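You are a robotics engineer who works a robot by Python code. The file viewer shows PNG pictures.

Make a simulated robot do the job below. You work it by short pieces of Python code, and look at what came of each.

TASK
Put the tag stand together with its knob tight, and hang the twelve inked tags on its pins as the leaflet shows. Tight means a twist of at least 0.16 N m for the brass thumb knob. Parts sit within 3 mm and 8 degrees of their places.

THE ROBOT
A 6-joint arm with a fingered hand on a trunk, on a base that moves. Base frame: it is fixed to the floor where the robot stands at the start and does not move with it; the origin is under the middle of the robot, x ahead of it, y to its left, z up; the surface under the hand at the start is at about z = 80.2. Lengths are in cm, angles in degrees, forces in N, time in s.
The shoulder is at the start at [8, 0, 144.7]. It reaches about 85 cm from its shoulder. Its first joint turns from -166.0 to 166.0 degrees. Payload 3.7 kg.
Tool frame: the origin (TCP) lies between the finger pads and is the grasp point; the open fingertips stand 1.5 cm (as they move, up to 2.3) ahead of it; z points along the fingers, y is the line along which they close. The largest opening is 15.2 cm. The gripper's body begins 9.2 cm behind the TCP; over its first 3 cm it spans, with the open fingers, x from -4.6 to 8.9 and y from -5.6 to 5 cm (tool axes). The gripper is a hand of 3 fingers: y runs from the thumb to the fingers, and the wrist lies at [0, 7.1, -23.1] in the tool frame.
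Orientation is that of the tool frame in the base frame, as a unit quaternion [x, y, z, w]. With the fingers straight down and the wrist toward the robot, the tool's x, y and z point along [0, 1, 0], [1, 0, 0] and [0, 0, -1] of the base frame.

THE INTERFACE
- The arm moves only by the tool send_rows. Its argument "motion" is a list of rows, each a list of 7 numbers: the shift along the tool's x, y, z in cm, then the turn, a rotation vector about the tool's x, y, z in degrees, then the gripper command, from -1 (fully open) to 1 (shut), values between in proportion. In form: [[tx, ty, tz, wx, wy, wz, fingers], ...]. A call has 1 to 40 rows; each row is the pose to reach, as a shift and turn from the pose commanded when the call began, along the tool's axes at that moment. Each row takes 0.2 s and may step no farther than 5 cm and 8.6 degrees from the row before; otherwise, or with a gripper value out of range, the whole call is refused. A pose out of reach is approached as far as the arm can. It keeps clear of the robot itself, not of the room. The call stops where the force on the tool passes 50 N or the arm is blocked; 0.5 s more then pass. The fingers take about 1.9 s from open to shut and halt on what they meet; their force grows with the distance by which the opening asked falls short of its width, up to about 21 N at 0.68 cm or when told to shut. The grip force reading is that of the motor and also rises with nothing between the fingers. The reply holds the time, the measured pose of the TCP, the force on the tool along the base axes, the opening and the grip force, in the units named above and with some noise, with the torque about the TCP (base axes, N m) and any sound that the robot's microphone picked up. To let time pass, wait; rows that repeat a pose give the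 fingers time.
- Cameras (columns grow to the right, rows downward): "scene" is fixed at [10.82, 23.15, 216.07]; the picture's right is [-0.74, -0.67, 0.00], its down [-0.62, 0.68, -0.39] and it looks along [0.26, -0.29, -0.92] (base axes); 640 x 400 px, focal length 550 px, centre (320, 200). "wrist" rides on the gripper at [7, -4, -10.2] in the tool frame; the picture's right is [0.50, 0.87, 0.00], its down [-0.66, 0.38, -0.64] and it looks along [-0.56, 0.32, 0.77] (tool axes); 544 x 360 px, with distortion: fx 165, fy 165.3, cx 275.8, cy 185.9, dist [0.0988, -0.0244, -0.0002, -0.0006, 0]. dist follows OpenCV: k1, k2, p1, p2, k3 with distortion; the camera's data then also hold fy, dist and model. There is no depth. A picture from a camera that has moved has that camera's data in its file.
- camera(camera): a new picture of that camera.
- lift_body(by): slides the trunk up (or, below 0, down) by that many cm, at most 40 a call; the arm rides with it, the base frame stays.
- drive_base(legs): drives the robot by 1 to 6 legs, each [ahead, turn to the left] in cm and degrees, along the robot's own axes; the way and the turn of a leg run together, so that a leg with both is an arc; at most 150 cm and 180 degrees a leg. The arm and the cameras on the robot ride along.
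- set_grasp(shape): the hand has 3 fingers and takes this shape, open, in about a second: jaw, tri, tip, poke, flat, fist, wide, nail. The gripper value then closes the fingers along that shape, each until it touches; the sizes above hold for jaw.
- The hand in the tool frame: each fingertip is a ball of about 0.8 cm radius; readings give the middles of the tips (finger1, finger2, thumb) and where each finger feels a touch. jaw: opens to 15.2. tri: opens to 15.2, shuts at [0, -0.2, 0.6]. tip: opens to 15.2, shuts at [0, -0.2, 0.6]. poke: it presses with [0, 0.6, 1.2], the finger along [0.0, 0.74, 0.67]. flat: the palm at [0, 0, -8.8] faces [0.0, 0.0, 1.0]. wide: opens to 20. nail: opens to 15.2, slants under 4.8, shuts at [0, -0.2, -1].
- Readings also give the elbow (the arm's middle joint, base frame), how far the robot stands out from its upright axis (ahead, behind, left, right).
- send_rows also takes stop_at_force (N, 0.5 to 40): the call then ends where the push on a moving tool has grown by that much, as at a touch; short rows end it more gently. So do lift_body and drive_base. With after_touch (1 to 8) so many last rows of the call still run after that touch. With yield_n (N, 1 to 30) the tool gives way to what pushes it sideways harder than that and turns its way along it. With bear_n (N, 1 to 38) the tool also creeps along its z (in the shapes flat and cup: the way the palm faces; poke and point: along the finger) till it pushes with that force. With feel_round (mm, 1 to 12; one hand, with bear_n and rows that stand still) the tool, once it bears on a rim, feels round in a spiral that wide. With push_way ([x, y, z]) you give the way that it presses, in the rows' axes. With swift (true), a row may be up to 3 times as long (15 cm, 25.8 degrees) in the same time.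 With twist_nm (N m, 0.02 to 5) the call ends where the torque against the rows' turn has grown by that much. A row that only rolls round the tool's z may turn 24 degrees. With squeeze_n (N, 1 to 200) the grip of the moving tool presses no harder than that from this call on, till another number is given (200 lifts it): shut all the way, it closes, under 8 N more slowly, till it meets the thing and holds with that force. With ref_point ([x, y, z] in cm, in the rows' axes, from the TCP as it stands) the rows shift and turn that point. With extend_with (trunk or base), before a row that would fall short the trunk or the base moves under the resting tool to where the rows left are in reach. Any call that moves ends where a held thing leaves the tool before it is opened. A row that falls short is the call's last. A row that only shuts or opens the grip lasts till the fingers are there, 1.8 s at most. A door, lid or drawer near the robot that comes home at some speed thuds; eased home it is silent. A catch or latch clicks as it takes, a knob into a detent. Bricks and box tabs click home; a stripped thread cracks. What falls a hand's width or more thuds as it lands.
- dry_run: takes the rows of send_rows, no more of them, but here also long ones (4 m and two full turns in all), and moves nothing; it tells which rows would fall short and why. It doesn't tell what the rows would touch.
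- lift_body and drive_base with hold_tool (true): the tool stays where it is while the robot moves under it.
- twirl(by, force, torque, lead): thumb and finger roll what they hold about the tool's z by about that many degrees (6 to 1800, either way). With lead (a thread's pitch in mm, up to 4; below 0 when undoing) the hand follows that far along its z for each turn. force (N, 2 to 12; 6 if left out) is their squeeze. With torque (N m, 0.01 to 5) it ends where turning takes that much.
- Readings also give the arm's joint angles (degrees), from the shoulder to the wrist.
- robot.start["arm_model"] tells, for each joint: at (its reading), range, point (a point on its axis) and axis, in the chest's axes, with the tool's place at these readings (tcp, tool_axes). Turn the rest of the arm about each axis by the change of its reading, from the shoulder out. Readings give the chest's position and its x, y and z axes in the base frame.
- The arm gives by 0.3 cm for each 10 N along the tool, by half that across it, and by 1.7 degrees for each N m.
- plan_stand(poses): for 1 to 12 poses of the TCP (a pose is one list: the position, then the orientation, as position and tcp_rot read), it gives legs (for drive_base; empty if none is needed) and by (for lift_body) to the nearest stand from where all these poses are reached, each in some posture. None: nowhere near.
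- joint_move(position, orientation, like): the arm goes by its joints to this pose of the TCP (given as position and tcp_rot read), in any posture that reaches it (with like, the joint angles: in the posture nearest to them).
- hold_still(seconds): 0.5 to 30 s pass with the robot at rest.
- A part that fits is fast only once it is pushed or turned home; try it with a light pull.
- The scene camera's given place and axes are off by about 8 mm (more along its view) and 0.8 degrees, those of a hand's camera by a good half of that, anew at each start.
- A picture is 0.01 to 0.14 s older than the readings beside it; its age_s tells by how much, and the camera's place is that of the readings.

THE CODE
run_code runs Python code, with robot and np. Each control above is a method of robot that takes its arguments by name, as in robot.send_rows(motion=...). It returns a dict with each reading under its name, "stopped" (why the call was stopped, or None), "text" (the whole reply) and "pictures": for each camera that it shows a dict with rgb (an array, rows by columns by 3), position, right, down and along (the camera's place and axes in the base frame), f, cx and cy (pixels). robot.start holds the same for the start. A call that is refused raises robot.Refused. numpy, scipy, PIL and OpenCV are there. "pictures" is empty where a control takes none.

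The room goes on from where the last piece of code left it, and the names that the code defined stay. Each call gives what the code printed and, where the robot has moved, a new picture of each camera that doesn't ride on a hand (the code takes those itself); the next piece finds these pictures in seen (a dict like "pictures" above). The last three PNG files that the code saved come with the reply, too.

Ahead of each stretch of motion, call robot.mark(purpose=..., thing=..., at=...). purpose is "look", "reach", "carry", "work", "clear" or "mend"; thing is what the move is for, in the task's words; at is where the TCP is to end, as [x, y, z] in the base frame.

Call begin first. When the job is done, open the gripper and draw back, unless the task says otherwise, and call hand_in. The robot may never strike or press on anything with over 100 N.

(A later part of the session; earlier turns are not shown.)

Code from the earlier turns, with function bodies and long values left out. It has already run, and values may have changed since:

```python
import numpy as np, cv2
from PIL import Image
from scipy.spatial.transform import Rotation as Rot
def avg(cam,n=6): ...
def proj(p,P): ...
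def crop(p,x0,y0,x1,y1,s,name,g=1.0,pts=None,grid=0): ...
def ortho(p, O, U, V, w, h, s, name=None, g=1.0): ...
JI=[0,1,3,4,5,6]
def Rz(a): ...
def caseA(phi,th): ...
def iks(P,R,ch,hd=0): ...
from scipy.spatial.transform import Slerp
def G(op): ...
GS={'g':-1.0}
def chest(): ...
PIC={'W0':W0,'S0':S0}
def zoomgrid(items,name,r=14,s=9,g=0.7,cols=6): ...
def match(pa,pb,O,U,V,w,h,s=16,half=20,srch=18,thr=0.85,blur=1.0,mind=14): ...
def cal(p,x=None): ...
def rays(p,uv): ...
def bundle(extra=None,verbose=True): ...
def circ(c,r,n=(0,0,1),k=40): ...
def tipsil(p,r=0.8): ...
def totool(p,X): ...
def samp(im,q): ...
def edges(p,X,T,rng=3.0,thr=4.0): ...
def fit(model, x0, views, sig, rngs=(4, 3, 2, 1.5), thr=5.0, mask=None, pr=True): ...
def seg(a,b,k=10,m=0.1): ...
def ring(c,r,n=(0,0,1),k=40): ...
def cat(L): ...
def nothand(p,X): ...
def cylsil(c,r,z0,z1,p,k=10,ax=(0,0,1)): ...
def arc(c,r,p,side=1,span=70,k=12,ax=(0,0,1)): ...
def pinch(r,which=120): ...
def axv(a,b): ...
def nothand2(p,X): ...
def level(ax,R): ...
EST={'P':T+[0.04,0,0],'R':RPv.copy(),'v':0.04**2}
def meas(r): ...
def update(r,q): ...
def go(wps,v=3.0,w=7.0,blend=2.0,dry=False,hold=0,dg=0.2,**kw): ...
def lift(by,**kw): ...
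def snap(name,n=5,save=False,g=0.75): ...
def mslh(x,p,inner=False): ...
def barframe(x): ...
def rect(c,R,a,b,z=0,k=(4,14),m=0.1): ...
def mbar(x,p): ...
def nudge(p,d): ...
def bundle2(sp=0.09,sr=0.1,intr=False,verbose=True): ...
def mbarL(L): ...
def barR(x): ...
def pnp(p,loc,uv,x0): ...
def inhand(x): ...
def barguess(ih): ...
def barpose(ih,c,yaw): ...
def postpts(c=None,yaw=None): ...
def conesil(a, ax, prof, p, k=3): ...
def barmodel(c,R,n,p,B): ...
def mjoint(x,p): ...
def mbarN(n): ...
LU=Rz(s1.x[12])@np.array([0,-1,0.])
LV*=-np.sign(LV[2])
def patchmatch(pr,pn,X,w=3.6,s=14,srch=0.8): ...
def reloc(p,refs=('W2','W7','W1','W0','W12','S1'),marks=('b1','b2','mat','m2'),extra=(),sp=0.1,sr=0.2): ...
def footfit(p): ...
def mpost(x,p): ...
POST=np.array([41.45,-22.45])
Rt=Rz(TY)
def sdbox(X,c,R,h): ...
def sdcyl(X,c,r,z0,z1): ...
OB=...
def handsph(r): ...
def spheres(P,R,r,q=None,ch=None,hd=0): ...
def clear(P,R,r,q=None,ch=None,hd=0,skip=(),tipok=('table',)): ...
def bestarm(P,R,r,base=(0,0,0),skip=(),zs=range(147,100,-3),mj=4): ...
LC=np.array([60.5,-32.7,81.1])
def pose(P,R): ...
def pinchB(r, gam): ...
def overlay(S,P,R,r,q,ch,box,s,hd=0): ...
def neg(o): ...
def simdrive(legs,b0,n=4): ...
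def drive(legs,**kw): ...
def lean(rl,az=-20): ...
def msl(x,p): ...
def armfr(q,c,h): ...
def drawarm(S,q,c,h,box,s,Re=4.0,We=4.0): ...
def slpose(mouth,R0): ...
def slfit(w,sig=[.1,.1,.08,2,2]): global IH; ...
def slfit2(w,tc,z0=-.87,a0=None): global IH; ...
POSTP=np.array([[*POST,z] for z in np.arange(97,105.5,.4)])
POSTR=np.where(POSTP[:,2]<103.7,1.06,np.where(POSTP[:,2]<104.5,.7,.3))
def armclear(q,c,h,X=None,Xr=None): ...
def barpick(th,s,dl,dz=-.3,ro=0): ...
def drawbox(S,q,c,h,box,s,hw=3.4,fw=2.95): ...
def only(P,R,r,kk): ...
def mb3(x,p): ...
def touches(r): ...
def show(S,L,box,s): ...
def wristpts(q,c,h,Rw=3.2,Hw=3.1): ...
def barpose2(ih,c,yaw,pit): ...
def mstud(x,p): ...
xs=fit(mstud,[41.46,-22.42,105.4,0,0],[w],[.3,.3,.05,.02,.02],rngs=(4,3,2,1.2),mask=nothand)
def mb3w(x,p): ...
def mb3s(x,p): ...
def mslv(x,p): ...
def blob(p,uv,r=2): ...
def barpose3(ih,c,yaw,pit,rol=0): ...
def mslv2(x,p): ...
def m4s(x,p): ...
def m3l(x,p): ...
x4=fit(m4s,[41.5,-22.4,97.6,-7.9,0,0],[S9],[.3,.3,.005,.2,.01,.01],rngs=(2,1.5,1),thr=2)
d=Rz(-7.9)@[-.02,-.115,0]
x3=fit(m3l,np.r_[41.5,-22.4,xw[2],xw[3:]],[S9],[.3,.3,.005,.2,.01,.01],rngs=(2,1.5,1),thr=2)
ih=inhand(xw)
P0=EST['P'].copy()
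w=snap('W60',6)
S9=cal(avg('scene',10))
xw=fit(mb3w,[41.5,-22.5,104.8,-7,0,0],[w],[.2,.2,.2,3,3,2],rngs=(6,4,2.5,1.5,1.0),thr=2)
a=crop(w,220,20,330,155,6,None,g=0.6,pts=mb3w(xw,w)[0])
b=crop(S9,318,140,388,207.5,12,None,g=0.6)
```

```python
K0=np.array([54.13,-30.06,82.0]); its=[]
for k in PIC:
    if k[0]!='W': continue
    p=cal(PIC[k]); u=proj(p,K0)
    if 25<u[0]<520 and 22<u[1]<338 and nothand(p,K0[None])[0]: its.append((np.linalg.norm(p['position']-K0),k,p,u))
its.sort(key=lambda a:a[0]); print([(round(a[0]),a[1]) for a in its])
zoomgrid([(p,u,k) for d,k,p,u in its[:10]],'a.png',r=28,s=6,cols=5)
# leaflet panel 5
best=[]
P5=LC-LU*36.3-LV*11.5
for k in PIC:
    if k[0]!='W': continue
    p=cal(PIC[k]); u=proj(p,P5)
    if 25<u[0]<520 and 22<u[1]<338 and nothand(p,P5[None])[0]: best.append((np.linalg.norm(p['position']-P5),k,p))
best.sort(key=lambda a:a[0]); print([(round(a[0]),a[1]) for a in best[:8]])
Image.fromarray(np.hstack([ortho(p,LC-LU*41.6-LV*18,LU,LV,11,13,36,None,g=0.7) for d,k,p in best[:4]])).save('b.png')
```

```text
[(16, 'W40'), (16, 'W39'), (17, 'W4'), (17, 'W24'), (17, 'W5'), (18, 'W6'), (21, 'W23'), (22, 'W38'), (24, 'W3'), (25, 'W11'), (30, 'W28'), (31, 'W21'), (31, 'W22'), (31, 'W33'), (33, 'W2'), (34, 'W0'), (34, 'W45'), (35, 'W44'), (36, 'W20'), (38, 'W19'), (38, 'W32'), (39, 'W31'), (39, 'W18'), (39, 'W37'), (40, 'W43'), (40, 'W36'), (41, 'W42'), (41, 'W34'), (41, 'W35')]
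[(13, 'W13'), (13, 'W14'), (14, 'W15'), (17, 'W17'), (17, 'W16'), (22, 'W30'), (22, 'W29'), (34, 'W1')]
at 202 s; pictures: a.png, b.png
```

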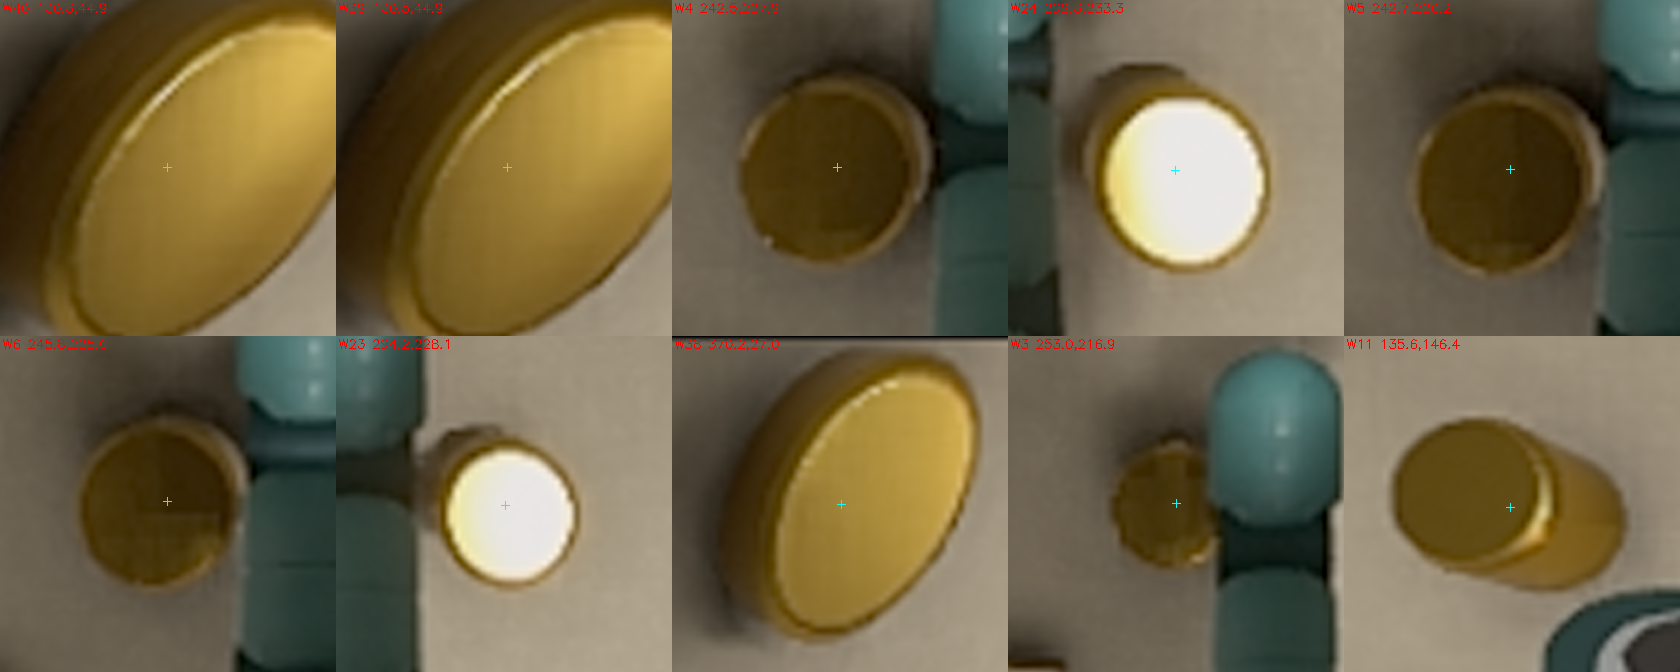

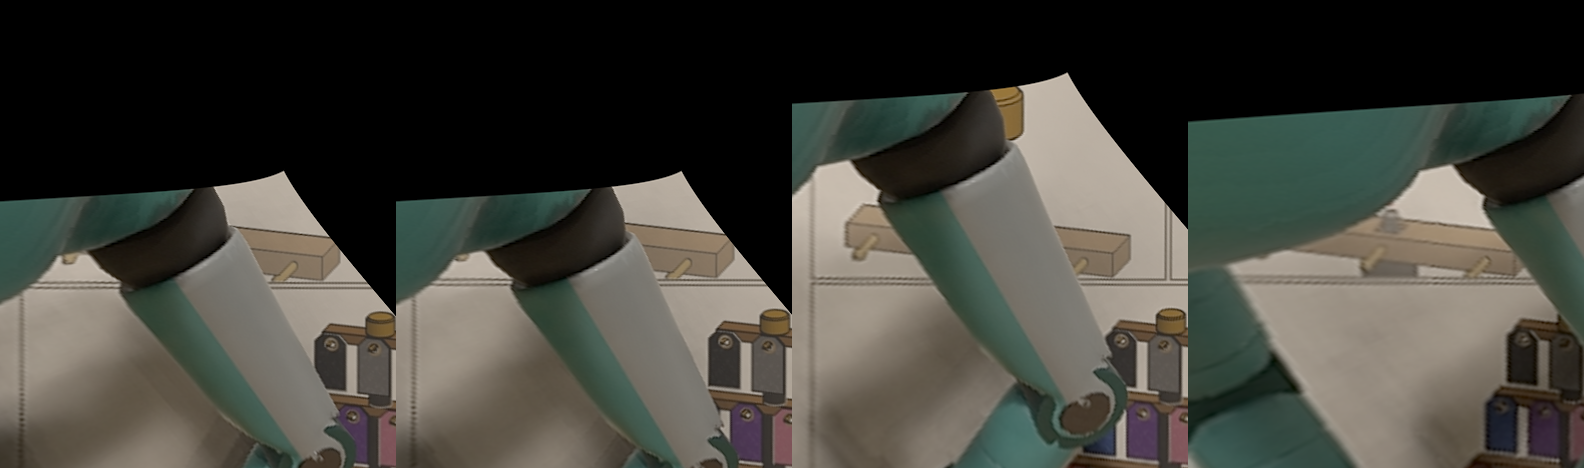

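```python
def mknob(x,p):
    c=np.array(x[:3]); R_,h,ch=x[3:6]
    return cat([cylsil(c,R_,-h+.1,-ch-.1,p,5),arc(c-[0,0,h],R_,p,1,70,14),ring(c,R_-ch,k=30)])
xk=fit(mknob,[54.13,-30.06,82.87,1.3,1.8,.18],[cal(PIC[k]) for k in('W11','W38','W39','W24','W5','W23')],[.2,.2,.2,.1,.2,.1],rngs=(3,2,1.2),mask=nothand)
Image.fromarray(np.hstack([crop(cal(PIC[k]),*(np.round(proj(cal(PIC[k]),K0))-40),*(np.round(proj(cal(PIC[k]),K0))+40),5,None,g=.7,pts=mknob(xk,cal(PIC[k]))[0]) for k in('W11','W38','W39','W24')])).save('a.png')
OB['bar3']=lambda X:sdbox(X,np.r_[POST,104.2]+Rz(-5.7)@[-1.25,0,0],Rz(-5.7),[2.35,5.6,.5])
OB['blocks']=lambda X:np.minimum(sdbox(X,[58.04,-26.17,81.6],Rt,[1.2,.4,.5]),sdbox(X,[59,-19.3,81.6],Rt,[1.2,.4,.5]))
STP=np.vstack([POSTP]+[[np.r_[POST,z]+Rt@[a,y,0] for y in np.linspace(-L,L,9) for a in(-3.3,-1,.8)] for z,L in((104.3,5.3),(97.1,7.5),(89.9,9.7))]); STR=np.r_[POSTR,np.full(len(STP)-len(POSTP),.45)]
BASE=(1.8,-8.27,-49.9)
for phi in range(75,200,15):
    R=caseA(phi,0); P=np.array([54.13,-30.06,82.9]); o=[]
    for z in range(147,120,-2):
        for q in iks(P,R,[BASE[0],BASE[1],z],BASE[2]):
            if q[3]>24 and abs(q[4])<100: o.append((z,np.round(q[JI]).astype(int).tolist(),min(armclear(q,[BASE[0],BASE[1],z],BASE[2],STP,STR))))
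    print(phi,clear(P,R,2.7,skip=('knob',)),o[:1],o[2:3])
for phi in range(90,170,15):
    print(phi,[[np.round(q[JI]).astype(int).tolist() for q in iks([41.5,-22.45,z],caseA(phi,0),[BASE[0],BASE[1],147.4],BASE[2])] for z in(107.8,106.3)])
```

```text
fit [ 54.147 -30.052  82.869   1.357   1.776   0.154] n [52, 52, 50, 51, 52, 50] med 0.33 inl 0.65
75 (0.7, 'pegs/thumb') [(139, [-40, 42, 34, -40, -82, -77], 0.4)] [(135, [-40, 38, 50, -40, -92, -85], -1.7)]
90 (1.2, 'blocks/f2') [(141, [-40, 37, 38, -42, -72, -88], 0.1)] [(137, [-40, 34, 53, -40, -81, -96], -1.7)]
105 (0.7, 'blocks/f2') [(143, [-39, 34, 39, -41, -61, -99], -0.1)] [(139, [-39, 31, 55, -38, -70, -108], -1.5)]
120 (0.7, 'blocks/f2') [(145, [-38, 32, 38, -39, -48, -111], -0.6)] [(141, [-38, 28, 55, -34, -59, -121], -1.9)]
135 (1.2, 'blocks/f2') [(147, [-36, 32, 34, -35, -35, -126], -0.5)] [(143, [-36, 26, 53, -27, -47, -137], -1.8)]
150 (1.8, 'pegs/f1') [(147, [-33, 30, 38, -18, -30, -154], -0.3)] [(143, [-33, 25, 56, -13, -43, -160], -1.1)]
165 (0.9, 'pegs/f1') [] []
180 (0.5, 'pegs/f1') [(147, [-29, 30, 37, 26, -32, 141], -0.4)] [(143, [-29, 25, 55, 20, -44, 149], -1.2)]
195 (0.7, 'pegs/f1') [(147, [-26, 34, 29, 41, -38, 114], 0.7)] [(143, [-26, 28, 51, 31, -50, 127], -0.9)]
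90 [[], []]
105 [[[-48, 14, 120, -42, -114, -132]], [[-48, 12, 119, -41, -111, -129]]]
120 [[[-46, 11, 124, -34, -107, -142]], [[-46, 10, 122, -34, -105, -140]]]
135 [[[-44, 10, 127, -24, -102, -154]], [[-44, 8, 125, -24, -99, -152]]]
150 [[[-41, 8, 129, -13, -99, -166]], [[-41, 7, 127, -13, -95, -165]]]
165 [[], []]
at 202 s; pictures: a.png
```

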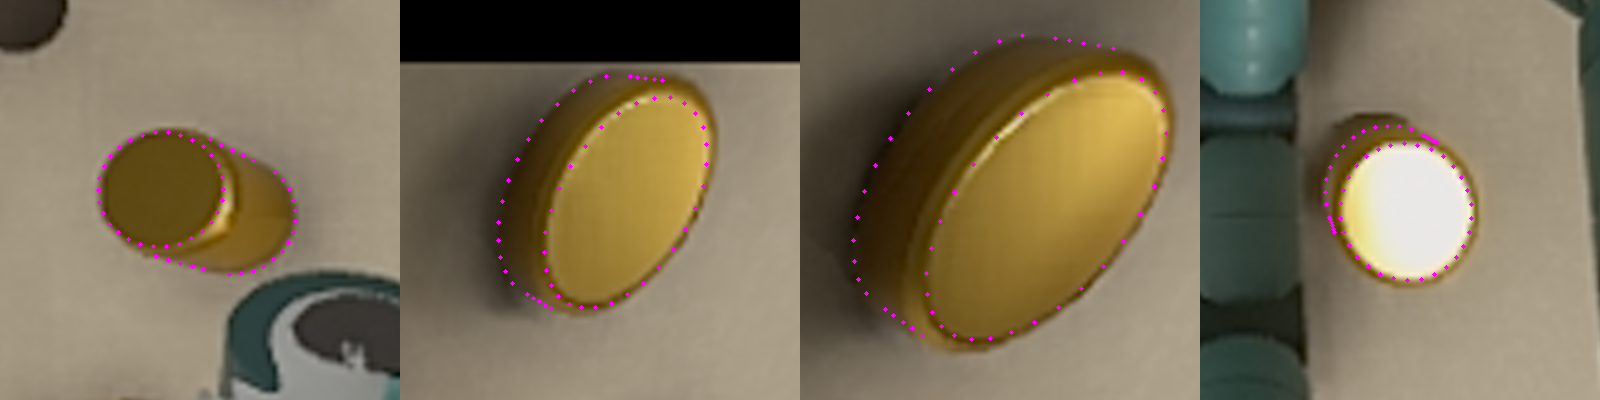

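```python
res=[]
for phi in list(range(20,160,10))+list(range(180,300,10)):
    R=caseA(phi,0); P=np.array([54.14,-30.05,83.0])
    for z in np.arange(147.5,115,-.25):
        qs=[q for q in iks(P,R,[BASE[0],BASE[1],z],BASE[2]) if q[3]>=25 and abs(q[4])<100]
        if qs:
            q=qs[0]; print(phi,z,np.round(q[JI]).astype(int).tolist(),armclear(q,[BASE[0],BASE[1],z],BASE[2],STP,STR),clear(P,R,2.7,skip=('knob',)),min(only(P+[0,0,d],R,2.7,k) for d in range(0,24,2) for k in('bar3','bar4','bar5','wall','leaflet'))); break
```

```text
20 130.0 [-36, 56, 26, -23, -114, -37] [4.7, 0.1, 0.7, 6.2] (1.4, 'blocks/f1') (3.2, 'leaflet/f2')
30 131.75 [-37, 54, 25, -27, -109, -45] [5.7, 0.6, 0.8, 7.3] (1.9, 'pegs/thumb') (2.8, 'leaflet/f2')
40 133.5 [-38, 52, 26, -31, -103, -52] [6.4, 0.9, 0.3, 8.4] (1.2, 'pegs/thumb') (2.5, 'bar3/cam')
50 135.5 [-39, 50, 25, -34, -96, -58] [7.7, 1.8, 0.8, 9.8] (0.8, 'pegs/thumb') (2.2, 'bar3/cam')
60 137.25 [-39, 47, 27, -37, -90, -65] [8.4, 2.6, 1.1, 10.9] (0.6, 'pegs/thumb') (2.5, 'bar3/cam')
70 139.25 [-40, 45, 26, -40, -82, -71] [9.7, 3.8, 1.6, 12.3] (0.7, 'pegs/thumb') (2.7, 'leaflet/f2')
80 141.0 [-40, 43, 26, -42, -74, -77] [10.7, 4.4, 1.6, 13.6] (1.0, 'pegs/thumb') (2.9, 'leaflet/f2')
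90 142.75 [-40, 41, 26, -44, -66, -82] [11.9, 5.4, 1.7, 14.9] (1.3, 'blocks/f2') (3.3, 'leaflet/f2')
100 144.25 [-39, 40, 26, -45, -58, -88] [12.8, 6.2, 1.5, 16.1] (0.9, 'blocks/f2') (3.7, 'leaflet/f2')
110 145.5 [-39, 38, 26, -45, -51, -96] [13.6, 7.0, 1.1, 17.0] (0.7, 'blocks/f2') (4.2, 'leaflet/f2')
120 146.5 [-38, 36, 28, -44, -43, -105] [14.1, 7.6, 0.4, 17.9] (0.7, 'blocks/f2') (4.2, 'leaflet/thumb')
130 147.5 [-36, 35, 26, -42, -35, -114] [14.9, 8.5, 0.1, 18.6] (1.0, 'blocks/f2') (3.3, 'bar3/wrist')
140 147.5 [-35, 32, 33, -32, -31, -133] [14.6, 8.3, -0.3, 18.7] (1.4, 'blocks/f2') (2.6, 'bar3/wrist')
150 147.5 [-33, 30, 36, -19, -28, -153] [14.5, 8.4, -0.2, 18.8] (1.9, 'pegs/f1') (2.0, 'bar3/wrist')
180 147.5 [-29, 31, 34, 28, -30, 139] [14.6, 8.4, -0.2, 18.7] (0.6, 'pegs/f1') (1.6, 'bar3/wrist')
190 147.5 [-27, 34, 29, 39, -34, 120] [14.8, 8.5, 0.2, 18.6] (0.7, 'pegs/f1') (2.2, 'bar3/wrist')
200 147.0 [-26, 36, 26, 44, -40, 106] [14.7, 8.3, 1.4, 18.1] (1.0, 'pegs/f1') (2.9, 'leaflet/thumb')
210 146.0 [-25, 38, 25, 46, -47, 98] [14.1, 7.7, 2.1, 17.3] (1.3, 'blocks/thumb') (3.3, 'leaflet/thumb')
220 144.75 [-24, 39, 25, 46, -55, 90] [13.3, 6.8, 2.7, 16.4] (0.9, 'blocks/thumb') (3.3, 'leaflet/cam')
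230 143.25 [-24, 41, 26, 44, -64, 84] [12.3, 5.9, 3.0, 15.3] (0.7, 'blocks/thumb') (3.1, 'leaflet/cam')
240 141.5 [-23, 42, 27, 42, -72, 79] [11.0, 4.7, 3.1, 14.0] (0.7, 'blocks/thumb') (3.1, 'leaflet/cam')
250 139.75 [-23, 44, 27, 40, -80, 73] [10.0, 3.9, 2.9, 12.7] (1.0, 'blocks/thumb') (3.3, 'wall/wrist')
260 138.0 [-24, 47, 26, 38, -87, 67] [9.1, 3.4, 2.7, 11.5] (1.4, 'blocks/thumb') (3.1, 'wall/wrist')
270 136.0 [-24, 49, 27, 36, -94, 61] [7.8, 2.6, 2.1, 10.1] (1.9, 'pegs/f2') (2.8, 'leaflet/f1')
280 134.0 [-25, 51, 27, 32, -101, 55] [6.6, 1.8, 1.4, 8.8] (1.2, 'pegs/f2') (2.6, 'leaflet/f1')
290 132.25 [-26, 53, 26, 29, -107, 47] [5.9, 1.4, 0.9, 7.7] (0.8, 'pegs/f2') (2.6, 'leaflet/f1')
at 202 s; pictures: none, as the robot has not moved
```

```python
print(clear(EST['P'],EST['R'],8.4,skip=('knob',)),[only(EST['P'],EST['R'],8.4,k) for k in('bar3','post','bar4')])
PK=np.array([54.14,-30.05,83.0]); RK=caseA(90,0)
robot.mark(purpose='reach',thing='brass thumb knob',at=list(map(float,PK)))
r=robot.set_grasp(shape='tip'); GS['g']=-1; update(r,.02); print(r['text'])
P0,R0=EST['P'].copy(),EST['R'].copy(); Rm=Slerp([0,1],Rot.from_matrix([R0,RK]))
wps=[([47,-25.5,109.3],Rm(.6).as_matrix(),G(7)),([53.5,-29.5,104],RK,G(4.4)),(PK+[0,0,4.65],RK,G(4.0))]
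pl=go(wps,v=[2.5,3,3],w=7,blend=2.5,dry=True); c,h=chest()
for p_,R_,g_ in pl:
    q=iks(p_,R_,c,h); print(np.round(p_,1),round(g_,2),clear(p_,R_,(1-g_)*3.8+.8,skip=('knob',)),round(min(OB['wall'](X).min() for X in wristpts(q[0],c,h)),2),min(armclear(q[0],c,h,STP,STR)))
```

```text
(1.4, 'wall/wrist') [(3.0, 'bar3/f1'), (6.2, 'post/f1'), (8.1, 'bar4/f1')]
stopped None | P [ 41.58 -23.3  109.  ] inn [ 0.03 -0.02 -0.14] [-0.04  0.05  0.02] F [0.3, -0.1, -0.2] M [-0.02, 0.02, 0.01] op 14.28 gf 0.1 q [-10, 13, 114, 34, -102, -151] chest [1.77, -8.27, 147.38]
   fingertips: [[7.21, 4.27, 0.68], [-7.18, 4.26, 0.73], [-0.05, -8.37, 0.63]]
time_s: 203.3
position: [41.56, -23.25, 108.97]
tcp_rot: [-0.388, 0.836, 0.321, 0.218]
contact_force: [0.3, -0.1, -0.2]
moment: [-0.02, 0.02, 0.01]
opening: 14.28
grasp_force: 0.1
shape: tip
fingertips: [[7.21, 4.27, 0.68], [-7.18, 4.26, 0.73], [-0.05, -8.37, 0.63]]
joint angles: [-10.4, 12.8, 0.0, 113.7, 34.3, -101.7, -150.7]
elbow: [15.43, -21.39, 115.28]
trunk travel left (down, up): [-83.6, 0.4]
robot x, y, heading: [1.95, -8.49, -50.1]
stands out: [48.6, 26.8, 30.4, 30.4]
chest position: [1.77, -8.27, 147.38]
chest axes: [[0.6441, -0.765, 0.0], [0.765, 0.6441, 0.0], [0.0, 0.0, 1.0]]
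0 [ 41.8 -23.4 109. ] [[-11, 13, 114, 33, -102, -150]] elbow [ 21.  -6. 115.]
3 [ 44.1 -24.3 109.1] [[-20, 15, 118, 12, -104, -140]] elbow [ 21.  -4. 115.]
6 [ 47.  -25.6 108.9] [[-31, 20, 114, -13, -108, -131]] elbow [ 23.  -0. 117.]
9 [ 51.7 -28.4 105.4] [[-38, 28, 91, -34, -102, -118]] elbow [ 25.   4. 119.]
12 [ 53.7 -29.7  98.4] [[-40, 32, 68, -39, -91, -104]] elbow [ 26.   5. 120.]
15 [ 54. -30.  90.] [[-40, 36, 42, -41, -74, -90]] elbow [ 28.   6. 122.]
17 [ 54.1 -30.1  87.6] [[-40, 42, 25, -44, -66, -82]] elbow [ 29.   8. 124.]
18 every row is in reach
fingertips at the last pose, as now bent (base frame): [[46.9, -25.8, 87.0], [61.5, -25.8, 87.1], [54.1, -38.5, 87.1]]
[ 41.8 -23.4 109. ] -0.96 (1.8, 'wall/wrist') 1.58 14.9
[ 42.3 -23.6 109. ] -0.85 (2.2, 'bar3/f1') 2.68 14.8
[ 43.2 -23.9 109.1] -0.69 (1.6, 'bar3/f1') 4.51 14.7
[ 44.1 -24.3 109.1] -0.5 (1.8, 'bar3/f1') 6.54 14.4
[ 45.  -24.7 109.2] -0.32 (2.2, 'post/f1') 8.53 14.0
[ 45.9 -25.1 109.2] -0.14 (2.0, 'post/f1') 10.44 13.6
[ 47.  -25.6 108.9] 0.02 (2.2, 'post/f1') 12.16 13.0
[ 48.4 -26.4 108.1] 0.15 (2.7, 'bar3/f1') 13.65 12.5
[ 50.  -27.4 106.8] 0.24 (3.2, 'bar3/f1') 14.92 12.0
[ 51.7 -28.4 105.4] 0.32 (4.3, 'bar3/f1') 16.07 11.6
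[ 52.9 -29.1 103.6] 0.39 (5.1, 'bar3/f1') 16.81 11.3
[ 53.5 -29.6 101.3] 0.43 (5.3, 'bar3/f1') 17.12 10.5
[ 53.7 -29.7  98.4] 0.44 (5.5, 'bar3/f1') 17.09 9.4
[ 53.8 -29.8  95.5] 0.45 (6.0, 'bar3/cam') 17.01 8.1
[ 53.9 -29.9  92.6] 0.46 (5.8, 'bar4/f1') 16.92 6.8
[ 54. -30.  90.] 0.47 (5.6, 'bar4/cam') 16.84 5.8
[ 54.1 -30.   88.3] 0.47 (4.8, 'pegs/thumb') 16.79 5.5
[ 54.1 -30.1  87.6] 0.47 (4.3, 'pegs/thumb') 16.76 5.6
at 203 s; pictures: scene
```

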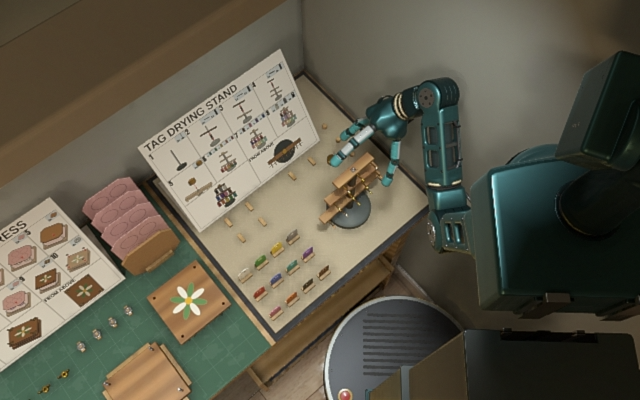

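```python
wps=[([47,-25.5,110.0],Rm(.6).as_matrix(),G(7)),([53.5,-29.5,104],RK,G(4.6)),(PK+[0,0,4.65],RK,G(4.2))]
r=go(wps,v=[2.5,3,2.8],w=7,blend=3)
w=snap('W61',5,save=True)
```

```text
stopped None | P [ 54.08 -30.01  87.8 ] inn [-0.07  0.05  0.17] [ 0.23 -0.21  0.2 ] F [-0.1, 0.0, -0.8] M [0.02, -0.02, -0.01] op 4.22 gf 0.1 q [-39, 40, 29, -43, -67, -84] chest [1.82, -8.24, 147.41]
   fingertips: [[2.51, 1.56, 0.57], [-2.55, 1.6, 0.57], [-0.07, -2.85, 0.59]]
at 208 s; pictures: scene, W61.png
```

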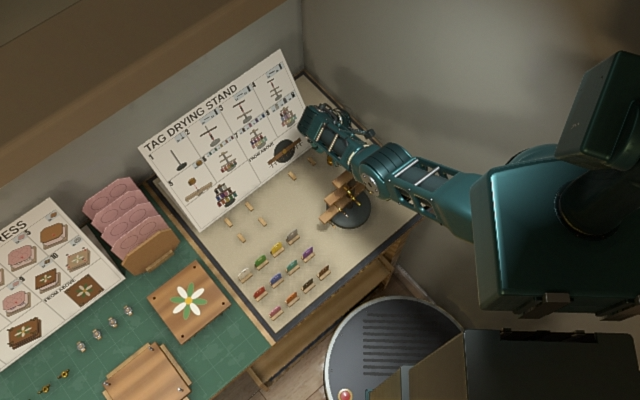

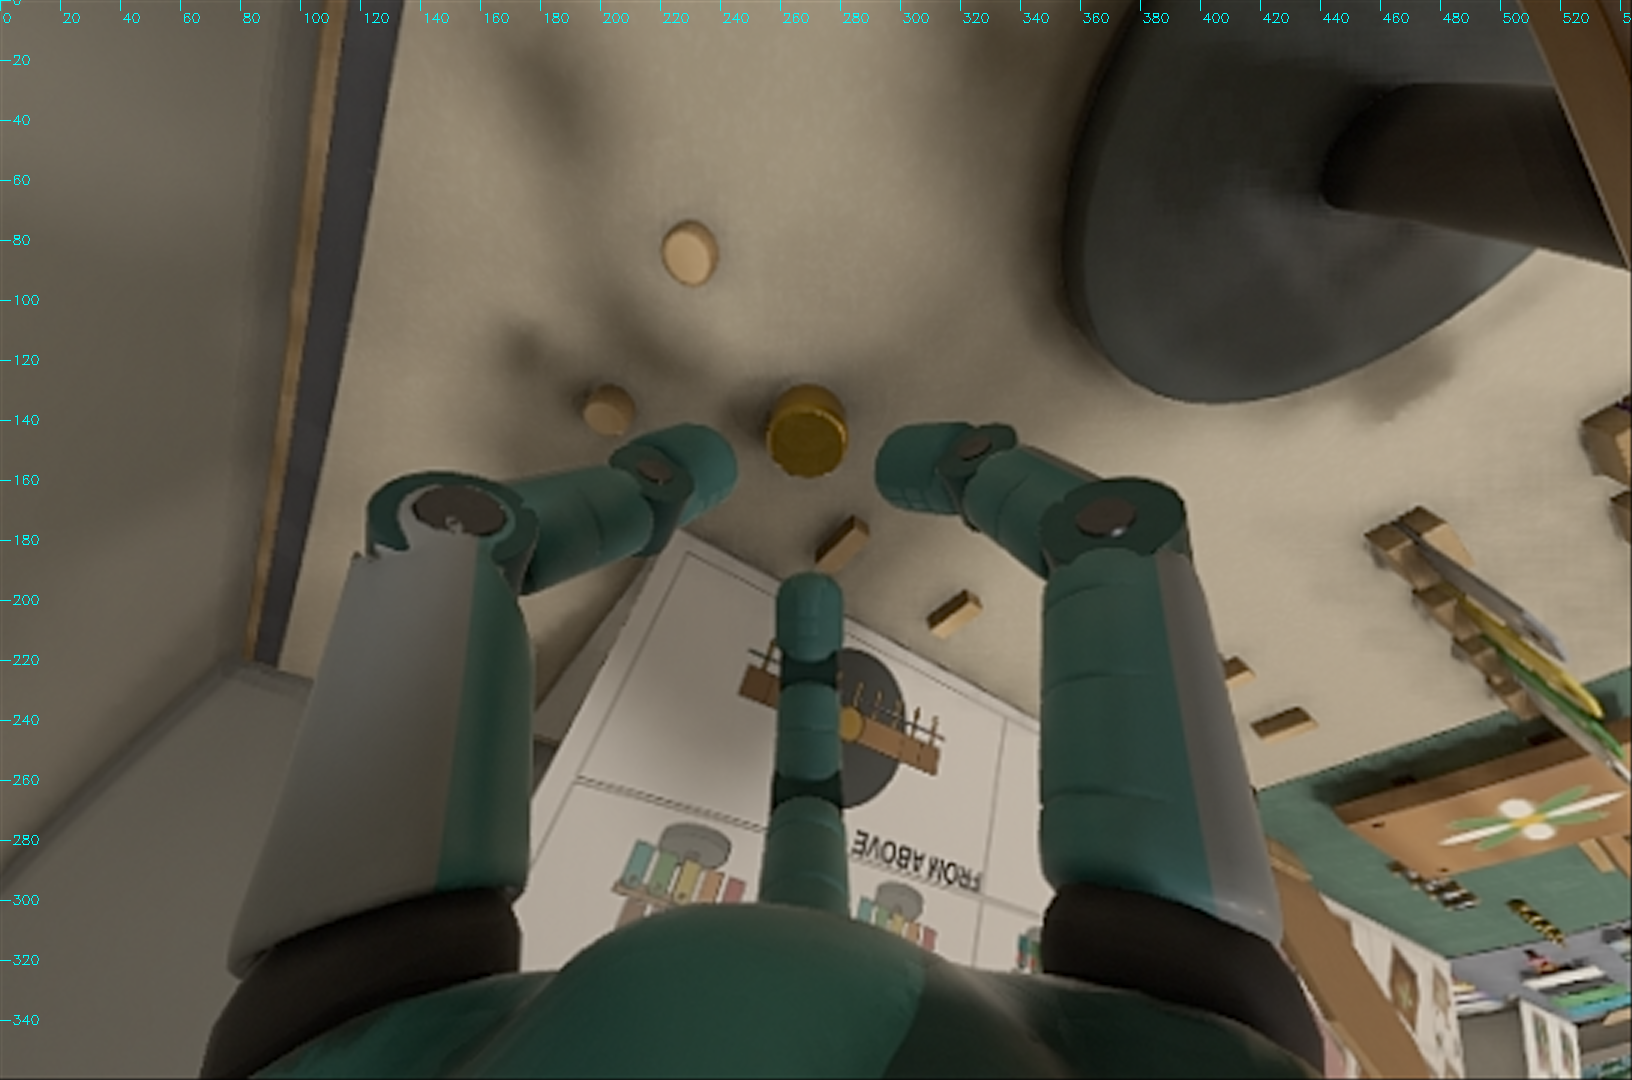

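```python
w=cal(PIC['W61'])
xk=fit(mknob,[54.14,-30.05,82.87,1.35,1.78,.155],[w],[.3,.3,.04,.02,.02,.01],rngs=(3,2,1.2),mask=nothand)
print(np.round(totool(w,xk[:3]),2))
q=np.array(r['joint angles']); c,h=chest(); print(armclear(q,c-[0,0,4.75],h,STP,STR))
Pn=np.r_[xk[:2],EST['P'][2]-.25]; q=iks(Pn,RK,c,h)[0]; print(np.round(q[JI]),armclear(q,c-[0,0,4.5],h,STP,STR))
crop(w,230,110,310,190,8,'a.png',g=.6,pts=mknob(xk,w)[0]);
```

```text
fit [ 54.184 -30.062  82.886   1.374   1.796   0.153] n [54] med 0.3 inl 0.8
[-0.09 -0.07  4.92]
[11.4, 4.9, 1.2, 14.8]
[-40.  42.  24. -44. -65. -81.] [12.2, 5.7, 1.9, 15.1]
at 208 s; pictures: a.png
```

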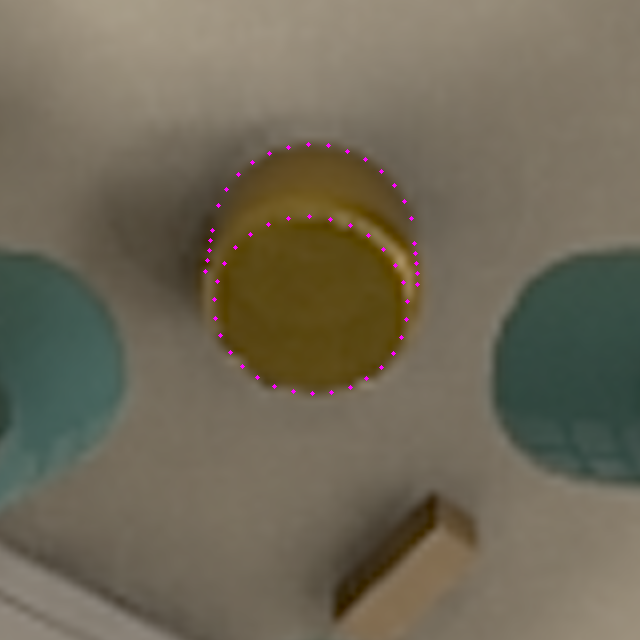

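```python
r=lift(-4.72,stop_at_force=3)
if not r['stopped']:
    r=go([(None,None,G(1.6))],blend=0,hold=2,squeeze_n=6)
w=snap('W62',5)
xk=fit(mknob,[*EST['P'][:2],82.87,1.36,1.79,.155],[w],[.3,.3,.1,.01,.01,.01],rngs=(3,2,1.2),mask=nothand); print(np.round(totool(w,xk[:3]),2))
a=crop(w,220,120,320,220,8,None,g=.6,pts=mknob(xk,w)[0]); b=crop(cal(avg('scene',5)),300,130,400,230,8,None,g=.6)
Image.fromarray(np.hstack([a,b])).save('a.png')
```

```text
stopped None | P [ 54.09 -29.99  83.02] inn [ 0.01  0.03 -0.08] [-0.07 -0.06  0.04] F [-0.2, 0.4, 0.7] M [0.02, 0.02, 0.01] op 4.21 gf 0.0 q [-39, 40, 28, -43, -66, -83] chest [1.9, -8.1, 143.03]
   fingertips: [[2.51, 1.56, 0.57], [-2.55, 1.6, 0.57], [-0.07, -2.85, 0.59]]
stopped None | P [ 54.08 -29.98  83.  ] inn [-0.03  0.01 -0.04] [-0.02 -0.01  0.  ] F [-0.6, 0.8, 1.1] M [-0.01, -0.02, -0.05] op 2.6 gf 6.4 q [-39, 40, 28, -43, -66, -83] chest [1.89, -8.11, 143.04]
   mean force: [0.22, 0.31, 0.32] | fingertips: [[1.69, 1.12, 0.59], [-1.82, 0.99, 0.49], [0.09, -1.98, 0.53]] | touch: [[1.2, 0.7, 0.51], [-1.19, 0.83, 0.51], [-0.06, -1.39, 0.65]]
fit [ 54.083 -29.983  82.965   1.364   1.792   0.155] n [30] med 0.16 inl 0.9
[-0.01 -0.    0.04]
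at 213 s; pictures: scene, a.png
```

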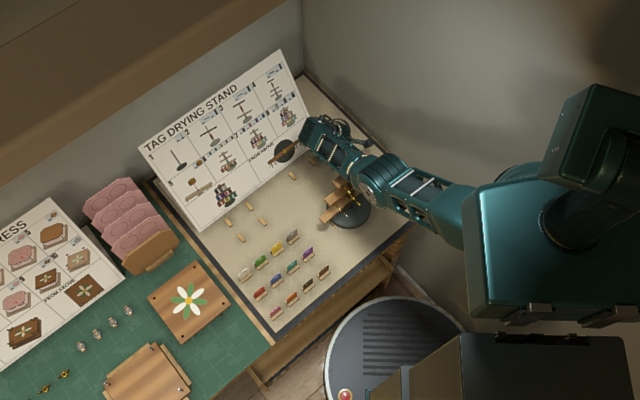

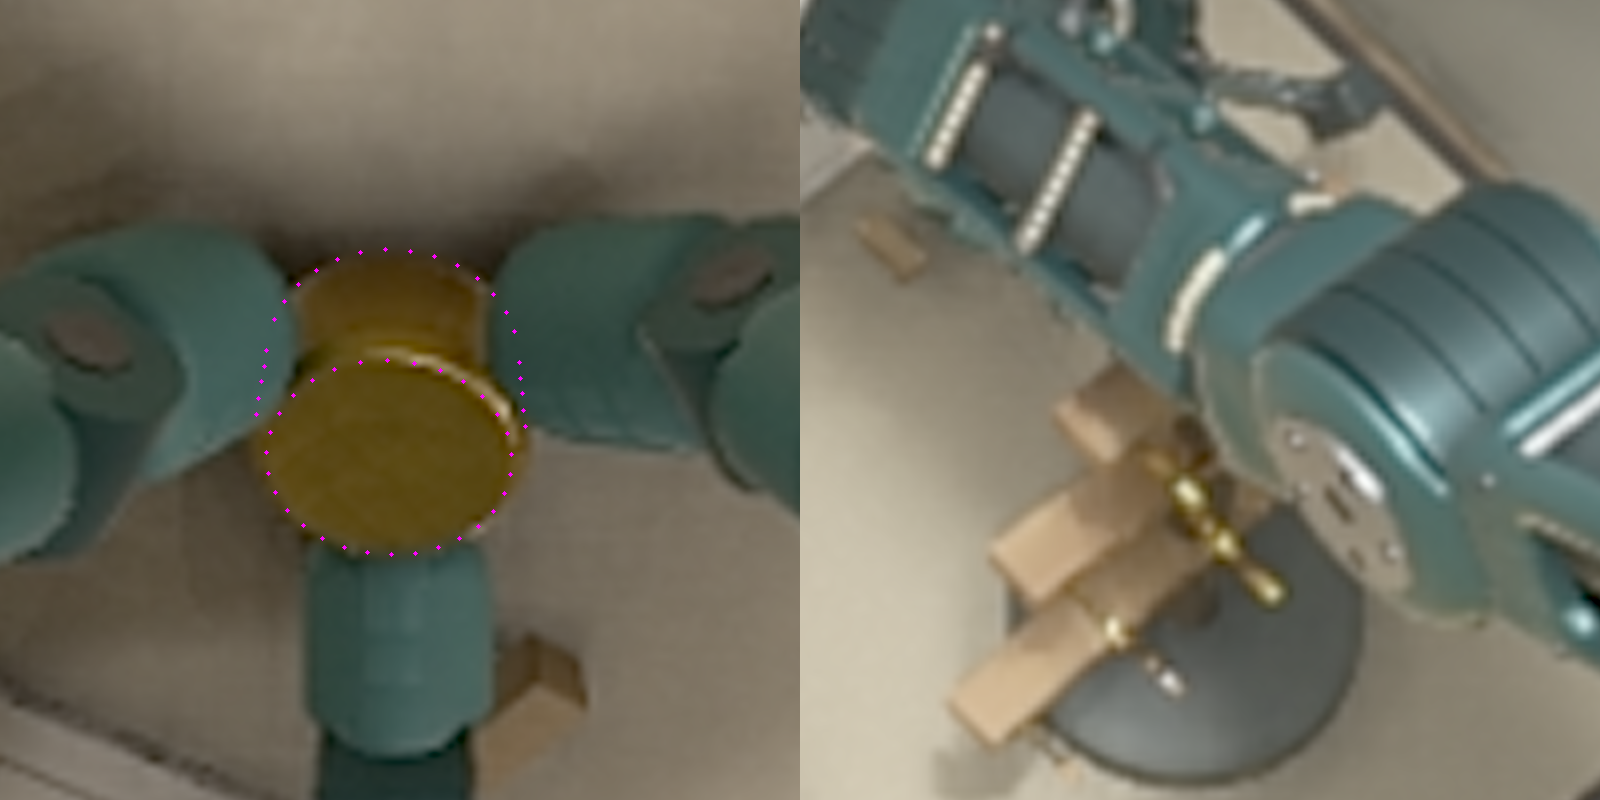

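```python
robot.mark(purpose='carry',thing='brass thumb knob',at=[41.5,-22.45,107.1])
r=lift(4.4)
RKP=caseA(138,0); P0=EST['P'].copy(); Rm=Slerp([0,1],Rot.from_matrix([RK,RKP]))
wps=[(P0+[-.1,.1,3],RK,None),([53.3,-29.5,104],Rm(.15).as_matrix(),None),([49.5,-27.2,110.6],Rm(.55).as_matrix(),None),([41.5,-22.45,110.6],RKP,None)]
pl=go(wps,v=[1.5,3,3,2.5],w=7,blend=2.5,dry=True); c,h=chest()
print([(clear(p_,R_,2.1,skip=('knob','table','blocks','pegs'))[0],min(armclear(iks(p_,R_,c,h)[0],c,h,STP,STR))) for p_,R_,g_ in pl])
```

```text
stopped None | P [ 54.12 -30.    87.39] inn [ 0.06 -0.03 -0.02] [ 0.05 -0.   -0.01] F [0.2, 0.1, 0.0] M [0.0, 0.0, 0.0] op 2.6 gf 6.1 q [-39, 40, 29, -43, -67, -84] chest [1.89, -8.33, 147.1]
   fingertips: [[1.69, 1.12, 0.59], [-1.82, 0.99, 0.49], [-0.05, -2.02, 0.68]] | touch: [[1.22, 0.59, 0.47], [-1.17, 0.79, 0.51], [-0.02, -1.41, 0.66]]
0 [ 54.1 -30.   87.7] [[-40, 39, 32, -43, -68, -85]] elbow [ 29.   7. 123.]
3 [ 53.9 -29.8  92.4] [[-40, 33, 54, -40, -80, -97]] elbow [ 26.   5. 120.]
6 [ 53.4 -29.6 101. ] [[-40, 31, 77, -38, -94, -113]] elbow [ 26.   5. 120.]
9 [ 50.6 -27.9 108.5] [[-40, 27, 100, -35, -102, -135]] elbow [ 24.   4. 118.]
12 [ 45.1 -24.6 110.6] [[-42, 19, 121, -28, -107, -152]] elbow [ 21.   1. 116.]
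15 [ 41.5 -22.4 110.6] [[-43, 13, 131, -23, -108, -159]] elbow [ 18.  -1. 115.]
16 every row is in reach
fingertips at the last pose, as now bent (base frame): [[39.6, -23.0, 110.1], [41.9, -20.4, 110.1], [43.0, -23.7, 110.0]]
[(5.0, 5.0), (5.2, 5.1), (5.7, 5.6), (6.1, 6.4), (6.2, 7.6), (5.8, 8.9), (5.4, 10.1), (5.6, 11.0), (5.9, 11.5), (5.9, 11.8), (5.8, 12.1), (5.2, 12.6), (4.2, 13.5), (3.8, 14.5), (3.8, 15.2), (3.9, 15.5)]
at 214 s; pictures: scene
```

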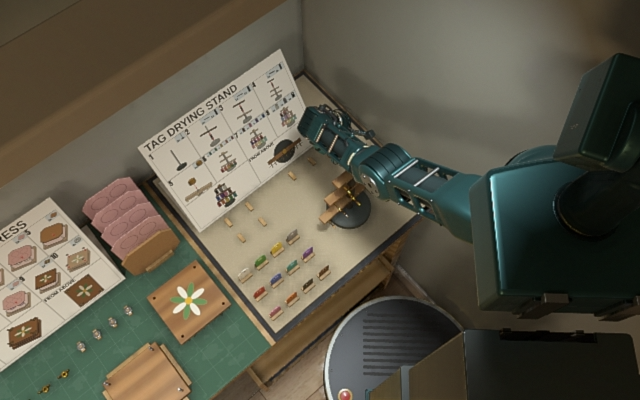

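```python
r=go(wps,v=[1.5,3,3,2.5],w=7,blend=2.5)
w=snap('W63',6)
def mknob2(x,p):
    c=np.array(x[:3]); ax=axv(x[3],x[4]); return cat([arc(c-ax*1.79,1.36,p,1,40,12,ax=ax),ring(c,1.21,ax,k=36)])
xk=fit(mknob2,[*(EST['P']+EST['R']@[0,0,.06]),0,0],[w],[.05,.05,.05,2,2],rngs=(3,2,1.2),mask=nothand); print(np.round(totool(w,xk[:3]),2))
footfit(w)
xb=fit(mbarN(3),[41.5,-22.45,104.7,-5.7,0,0],[w],[.3,.3,.1,2,.5,.5],rngs=(3,2,1.2),mask=nothand)
a=crop(w,220,80,320,200,7,None,g=.6); b=crop(w,220,80,320,200,7,None,g=.6,pts=np.vstack([mknob2(xk,w)[0],mbarN(3)(xb,w)[0],circ([41.48,-22.43,105.4],.2,k=8)]))
Image.fromarray(np.hstack([a,b])).save('a.png')
```

```text
stopped None | P [ 41.5  -22.5  110.51] inn [-0.   -0.05 -0.1 ] [-0.19 -0.04  0.03] F [0.2, 0.6, -0.9] M [-0.01, -0.01, -0.01] op 2.55 gf 5.8 q [-43, 13, 131, -23, -108, -159] chest [1.85, -8.32, 147.1]
   fingertips: [[1.69, 0.99, 0.65], [-1.76, 1.02, 0.61], [-0.05, -2.02, 0.68]] | touch: [[1.24, 0.68, 0.58], [-1.2, 0.83, 0.58], [-0.04, -1.44, 0.54]]
fit [ 41.461 -22.531 110.482  -1.636  -1.364] n [33] med 0.27 inl 0.67
[0.05 0.01 0.03]
fit [ 41.536 -22.494   5.935] n [90] med 0.12 inl 0.83
fit [ 41.526 -22.411 104.707  -5.336  -0.142  -0.208] n [107] med 0.33 inl 0.56
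at 217 s; pictures: scene, a.png
```

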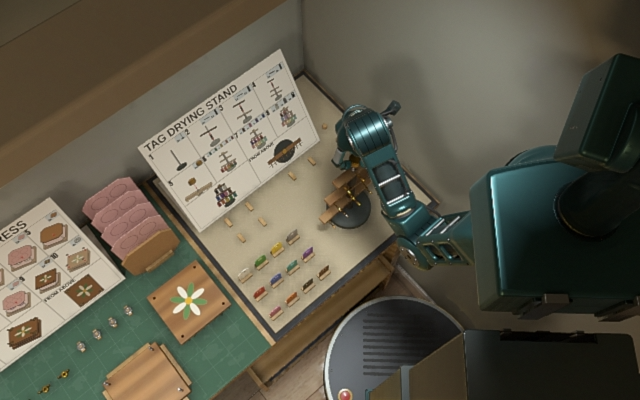

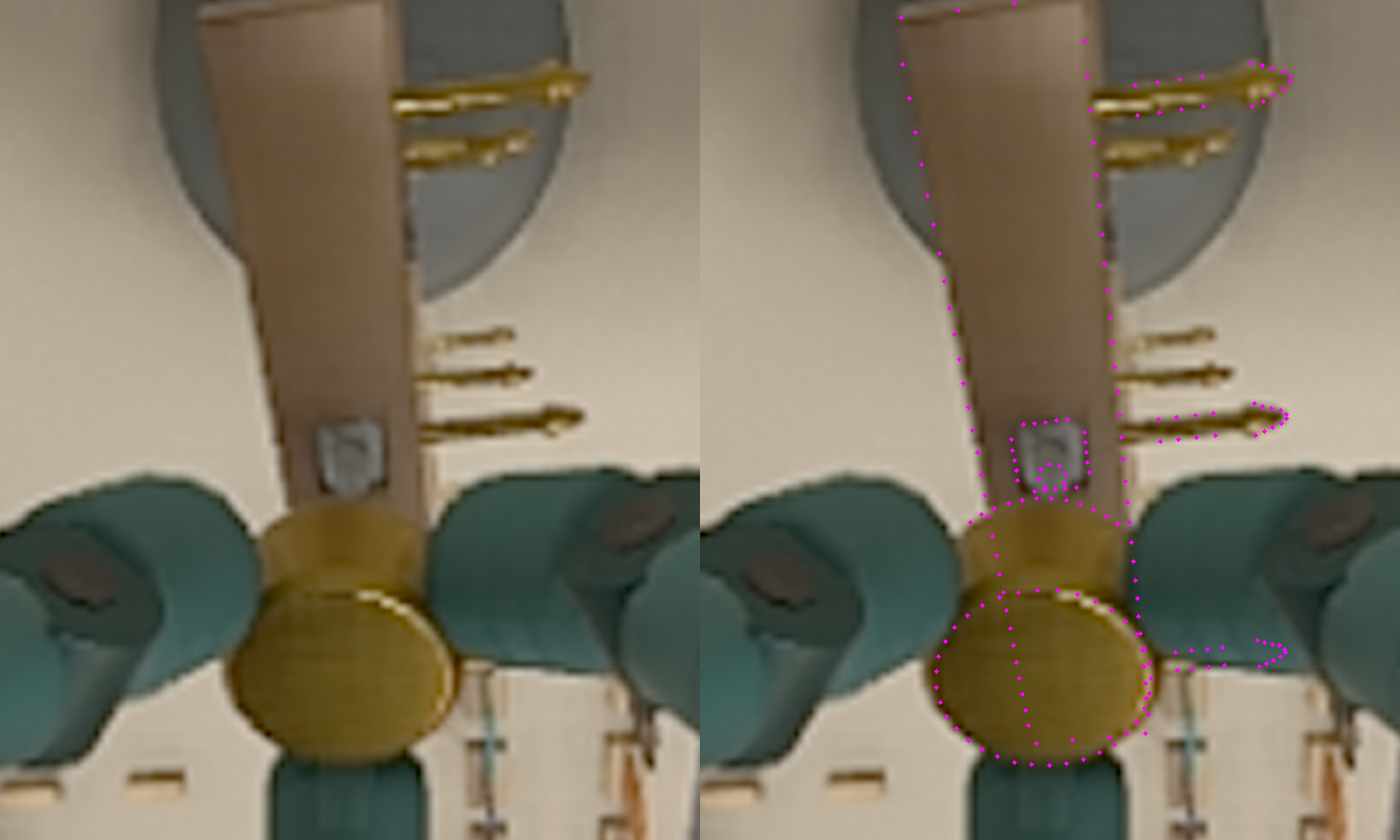

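```python
KP=np.array([41.50,-22.39])
r=go([([*KP,107.7],RKP,None),([*KP,106.55],RKP,None)],v=[.5,.13],blend=0,stop_at_force=2)
w=snap('W64',6); footfit(w)
xk=fit(mknob2,[*(EST['P']+EST['R']@[0,0,.06]),0,0],[w],[.03,.03,.05,2,2],rngs=(3,2,1.2),mask=nothand); print(np.round(totool(w,xk[:3]),2))
xb=fit(mbarN(3),[41.5,-22.45,104.7,-5.5,0,0],[w],[.3,.3,.1,2,.5,.5],rngs=(3,2,1.2),mask=nothand)
a=crop(w,220,80,320,200,7,None,g=.6,pts=mknob2(xk,w)[0]); b=crop(cal(avg('scene',6)),320,135,390,205,12,None,g=.6)
Image.fromarray(np.hstack([a,b])).save('a.png'); print(r['text'])
```

```text
stopped stopped in row 14: the force on the tool changed by as much as was asked; the commanded pose now lies on the row's line, as far along as the tool got | P [ 41.48 -22.38 106.99] inn [-0.02  0.01  0.45] [-0.13 -0.08 -0.1 ] F [1.6, -0.9, 0.0] M [-0.02, -0.02, -0.01] op 2.54 gf 6.1 q [-44, 8, 127, -23, -100, -155] chest [1.88, -8.36, 147.1]
   fingertips: [[1.69, 0.99, 0.65], [-1.68, 1.05, 0.61], [-0.05, -2.02, 0.68]] | touch: [[1.3, 0.57, 0.63], [-1.16, 0.75, 0.64], [-0.05, -1.39, 0.66]] | stopped in row 14: the force on the tool changed by as much as was asked; the commanded pose now lies on the row's line, as far along as the tool got
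fit [ 41.52  -22.492   5.923] n [85] med 0.12 inl 0.84
fit [ 41.46  -22.403 106.945  -2.251   0.489] n [37] med 0.11 inl 0.84
[0.03 0.   0.05]
fit [ 41.499 -22.433 104.648  -5.255   0.761  -0.153] n [89] med 0.34 inl 0.57
time_s: 220.7
position: [41.44, -22.38, 106.97]
tcp_rot: [-0.406, 0.914, -0.001, 0.0]
contact_force: [1.6, -0.9, 0.0]
moment: [-0.02, -0.02, -0.01]
opening: 2.54
grasp_force: 6.1
shape: tip
fingertips: [[1.69, 0.99, 0.65], [-1.68, 1.05, 0.61], [-0.05, -2.02, 0.68]]
touch: [[1.3, 0.57, 0.63], [-1.16, 0.75, 0.64], [-0.05, -1.39, 0.66]]
joint angles: [-43.6, 8.4, 0.0, 127.0, -22.6, -100.2, -155.3]
elbow: [15.5, -15.18, 113.74]
joints allow a turn about the tool's z of: [30.0, -20.0]
trunk travel left (down, up): [-83.2, 0.8]
robot x, y, heading: [1.96, -8.49, -50.1]
stands out: [43.4, 26.8, 30.4, 30.4]
chest position: [1.88, -8.36, 147.1]
chest axes: [[0.644, -0.765, -0.0004], [0.765, 0.644, 0.0], [0.0003, -0.0003, 1.0]]
stopped in row 14: the force on the tool changed by as much as was asked; the commanded pose now lies on the row's line, as far along as the tool got
at 221 s; pictures: scene, a.png
```

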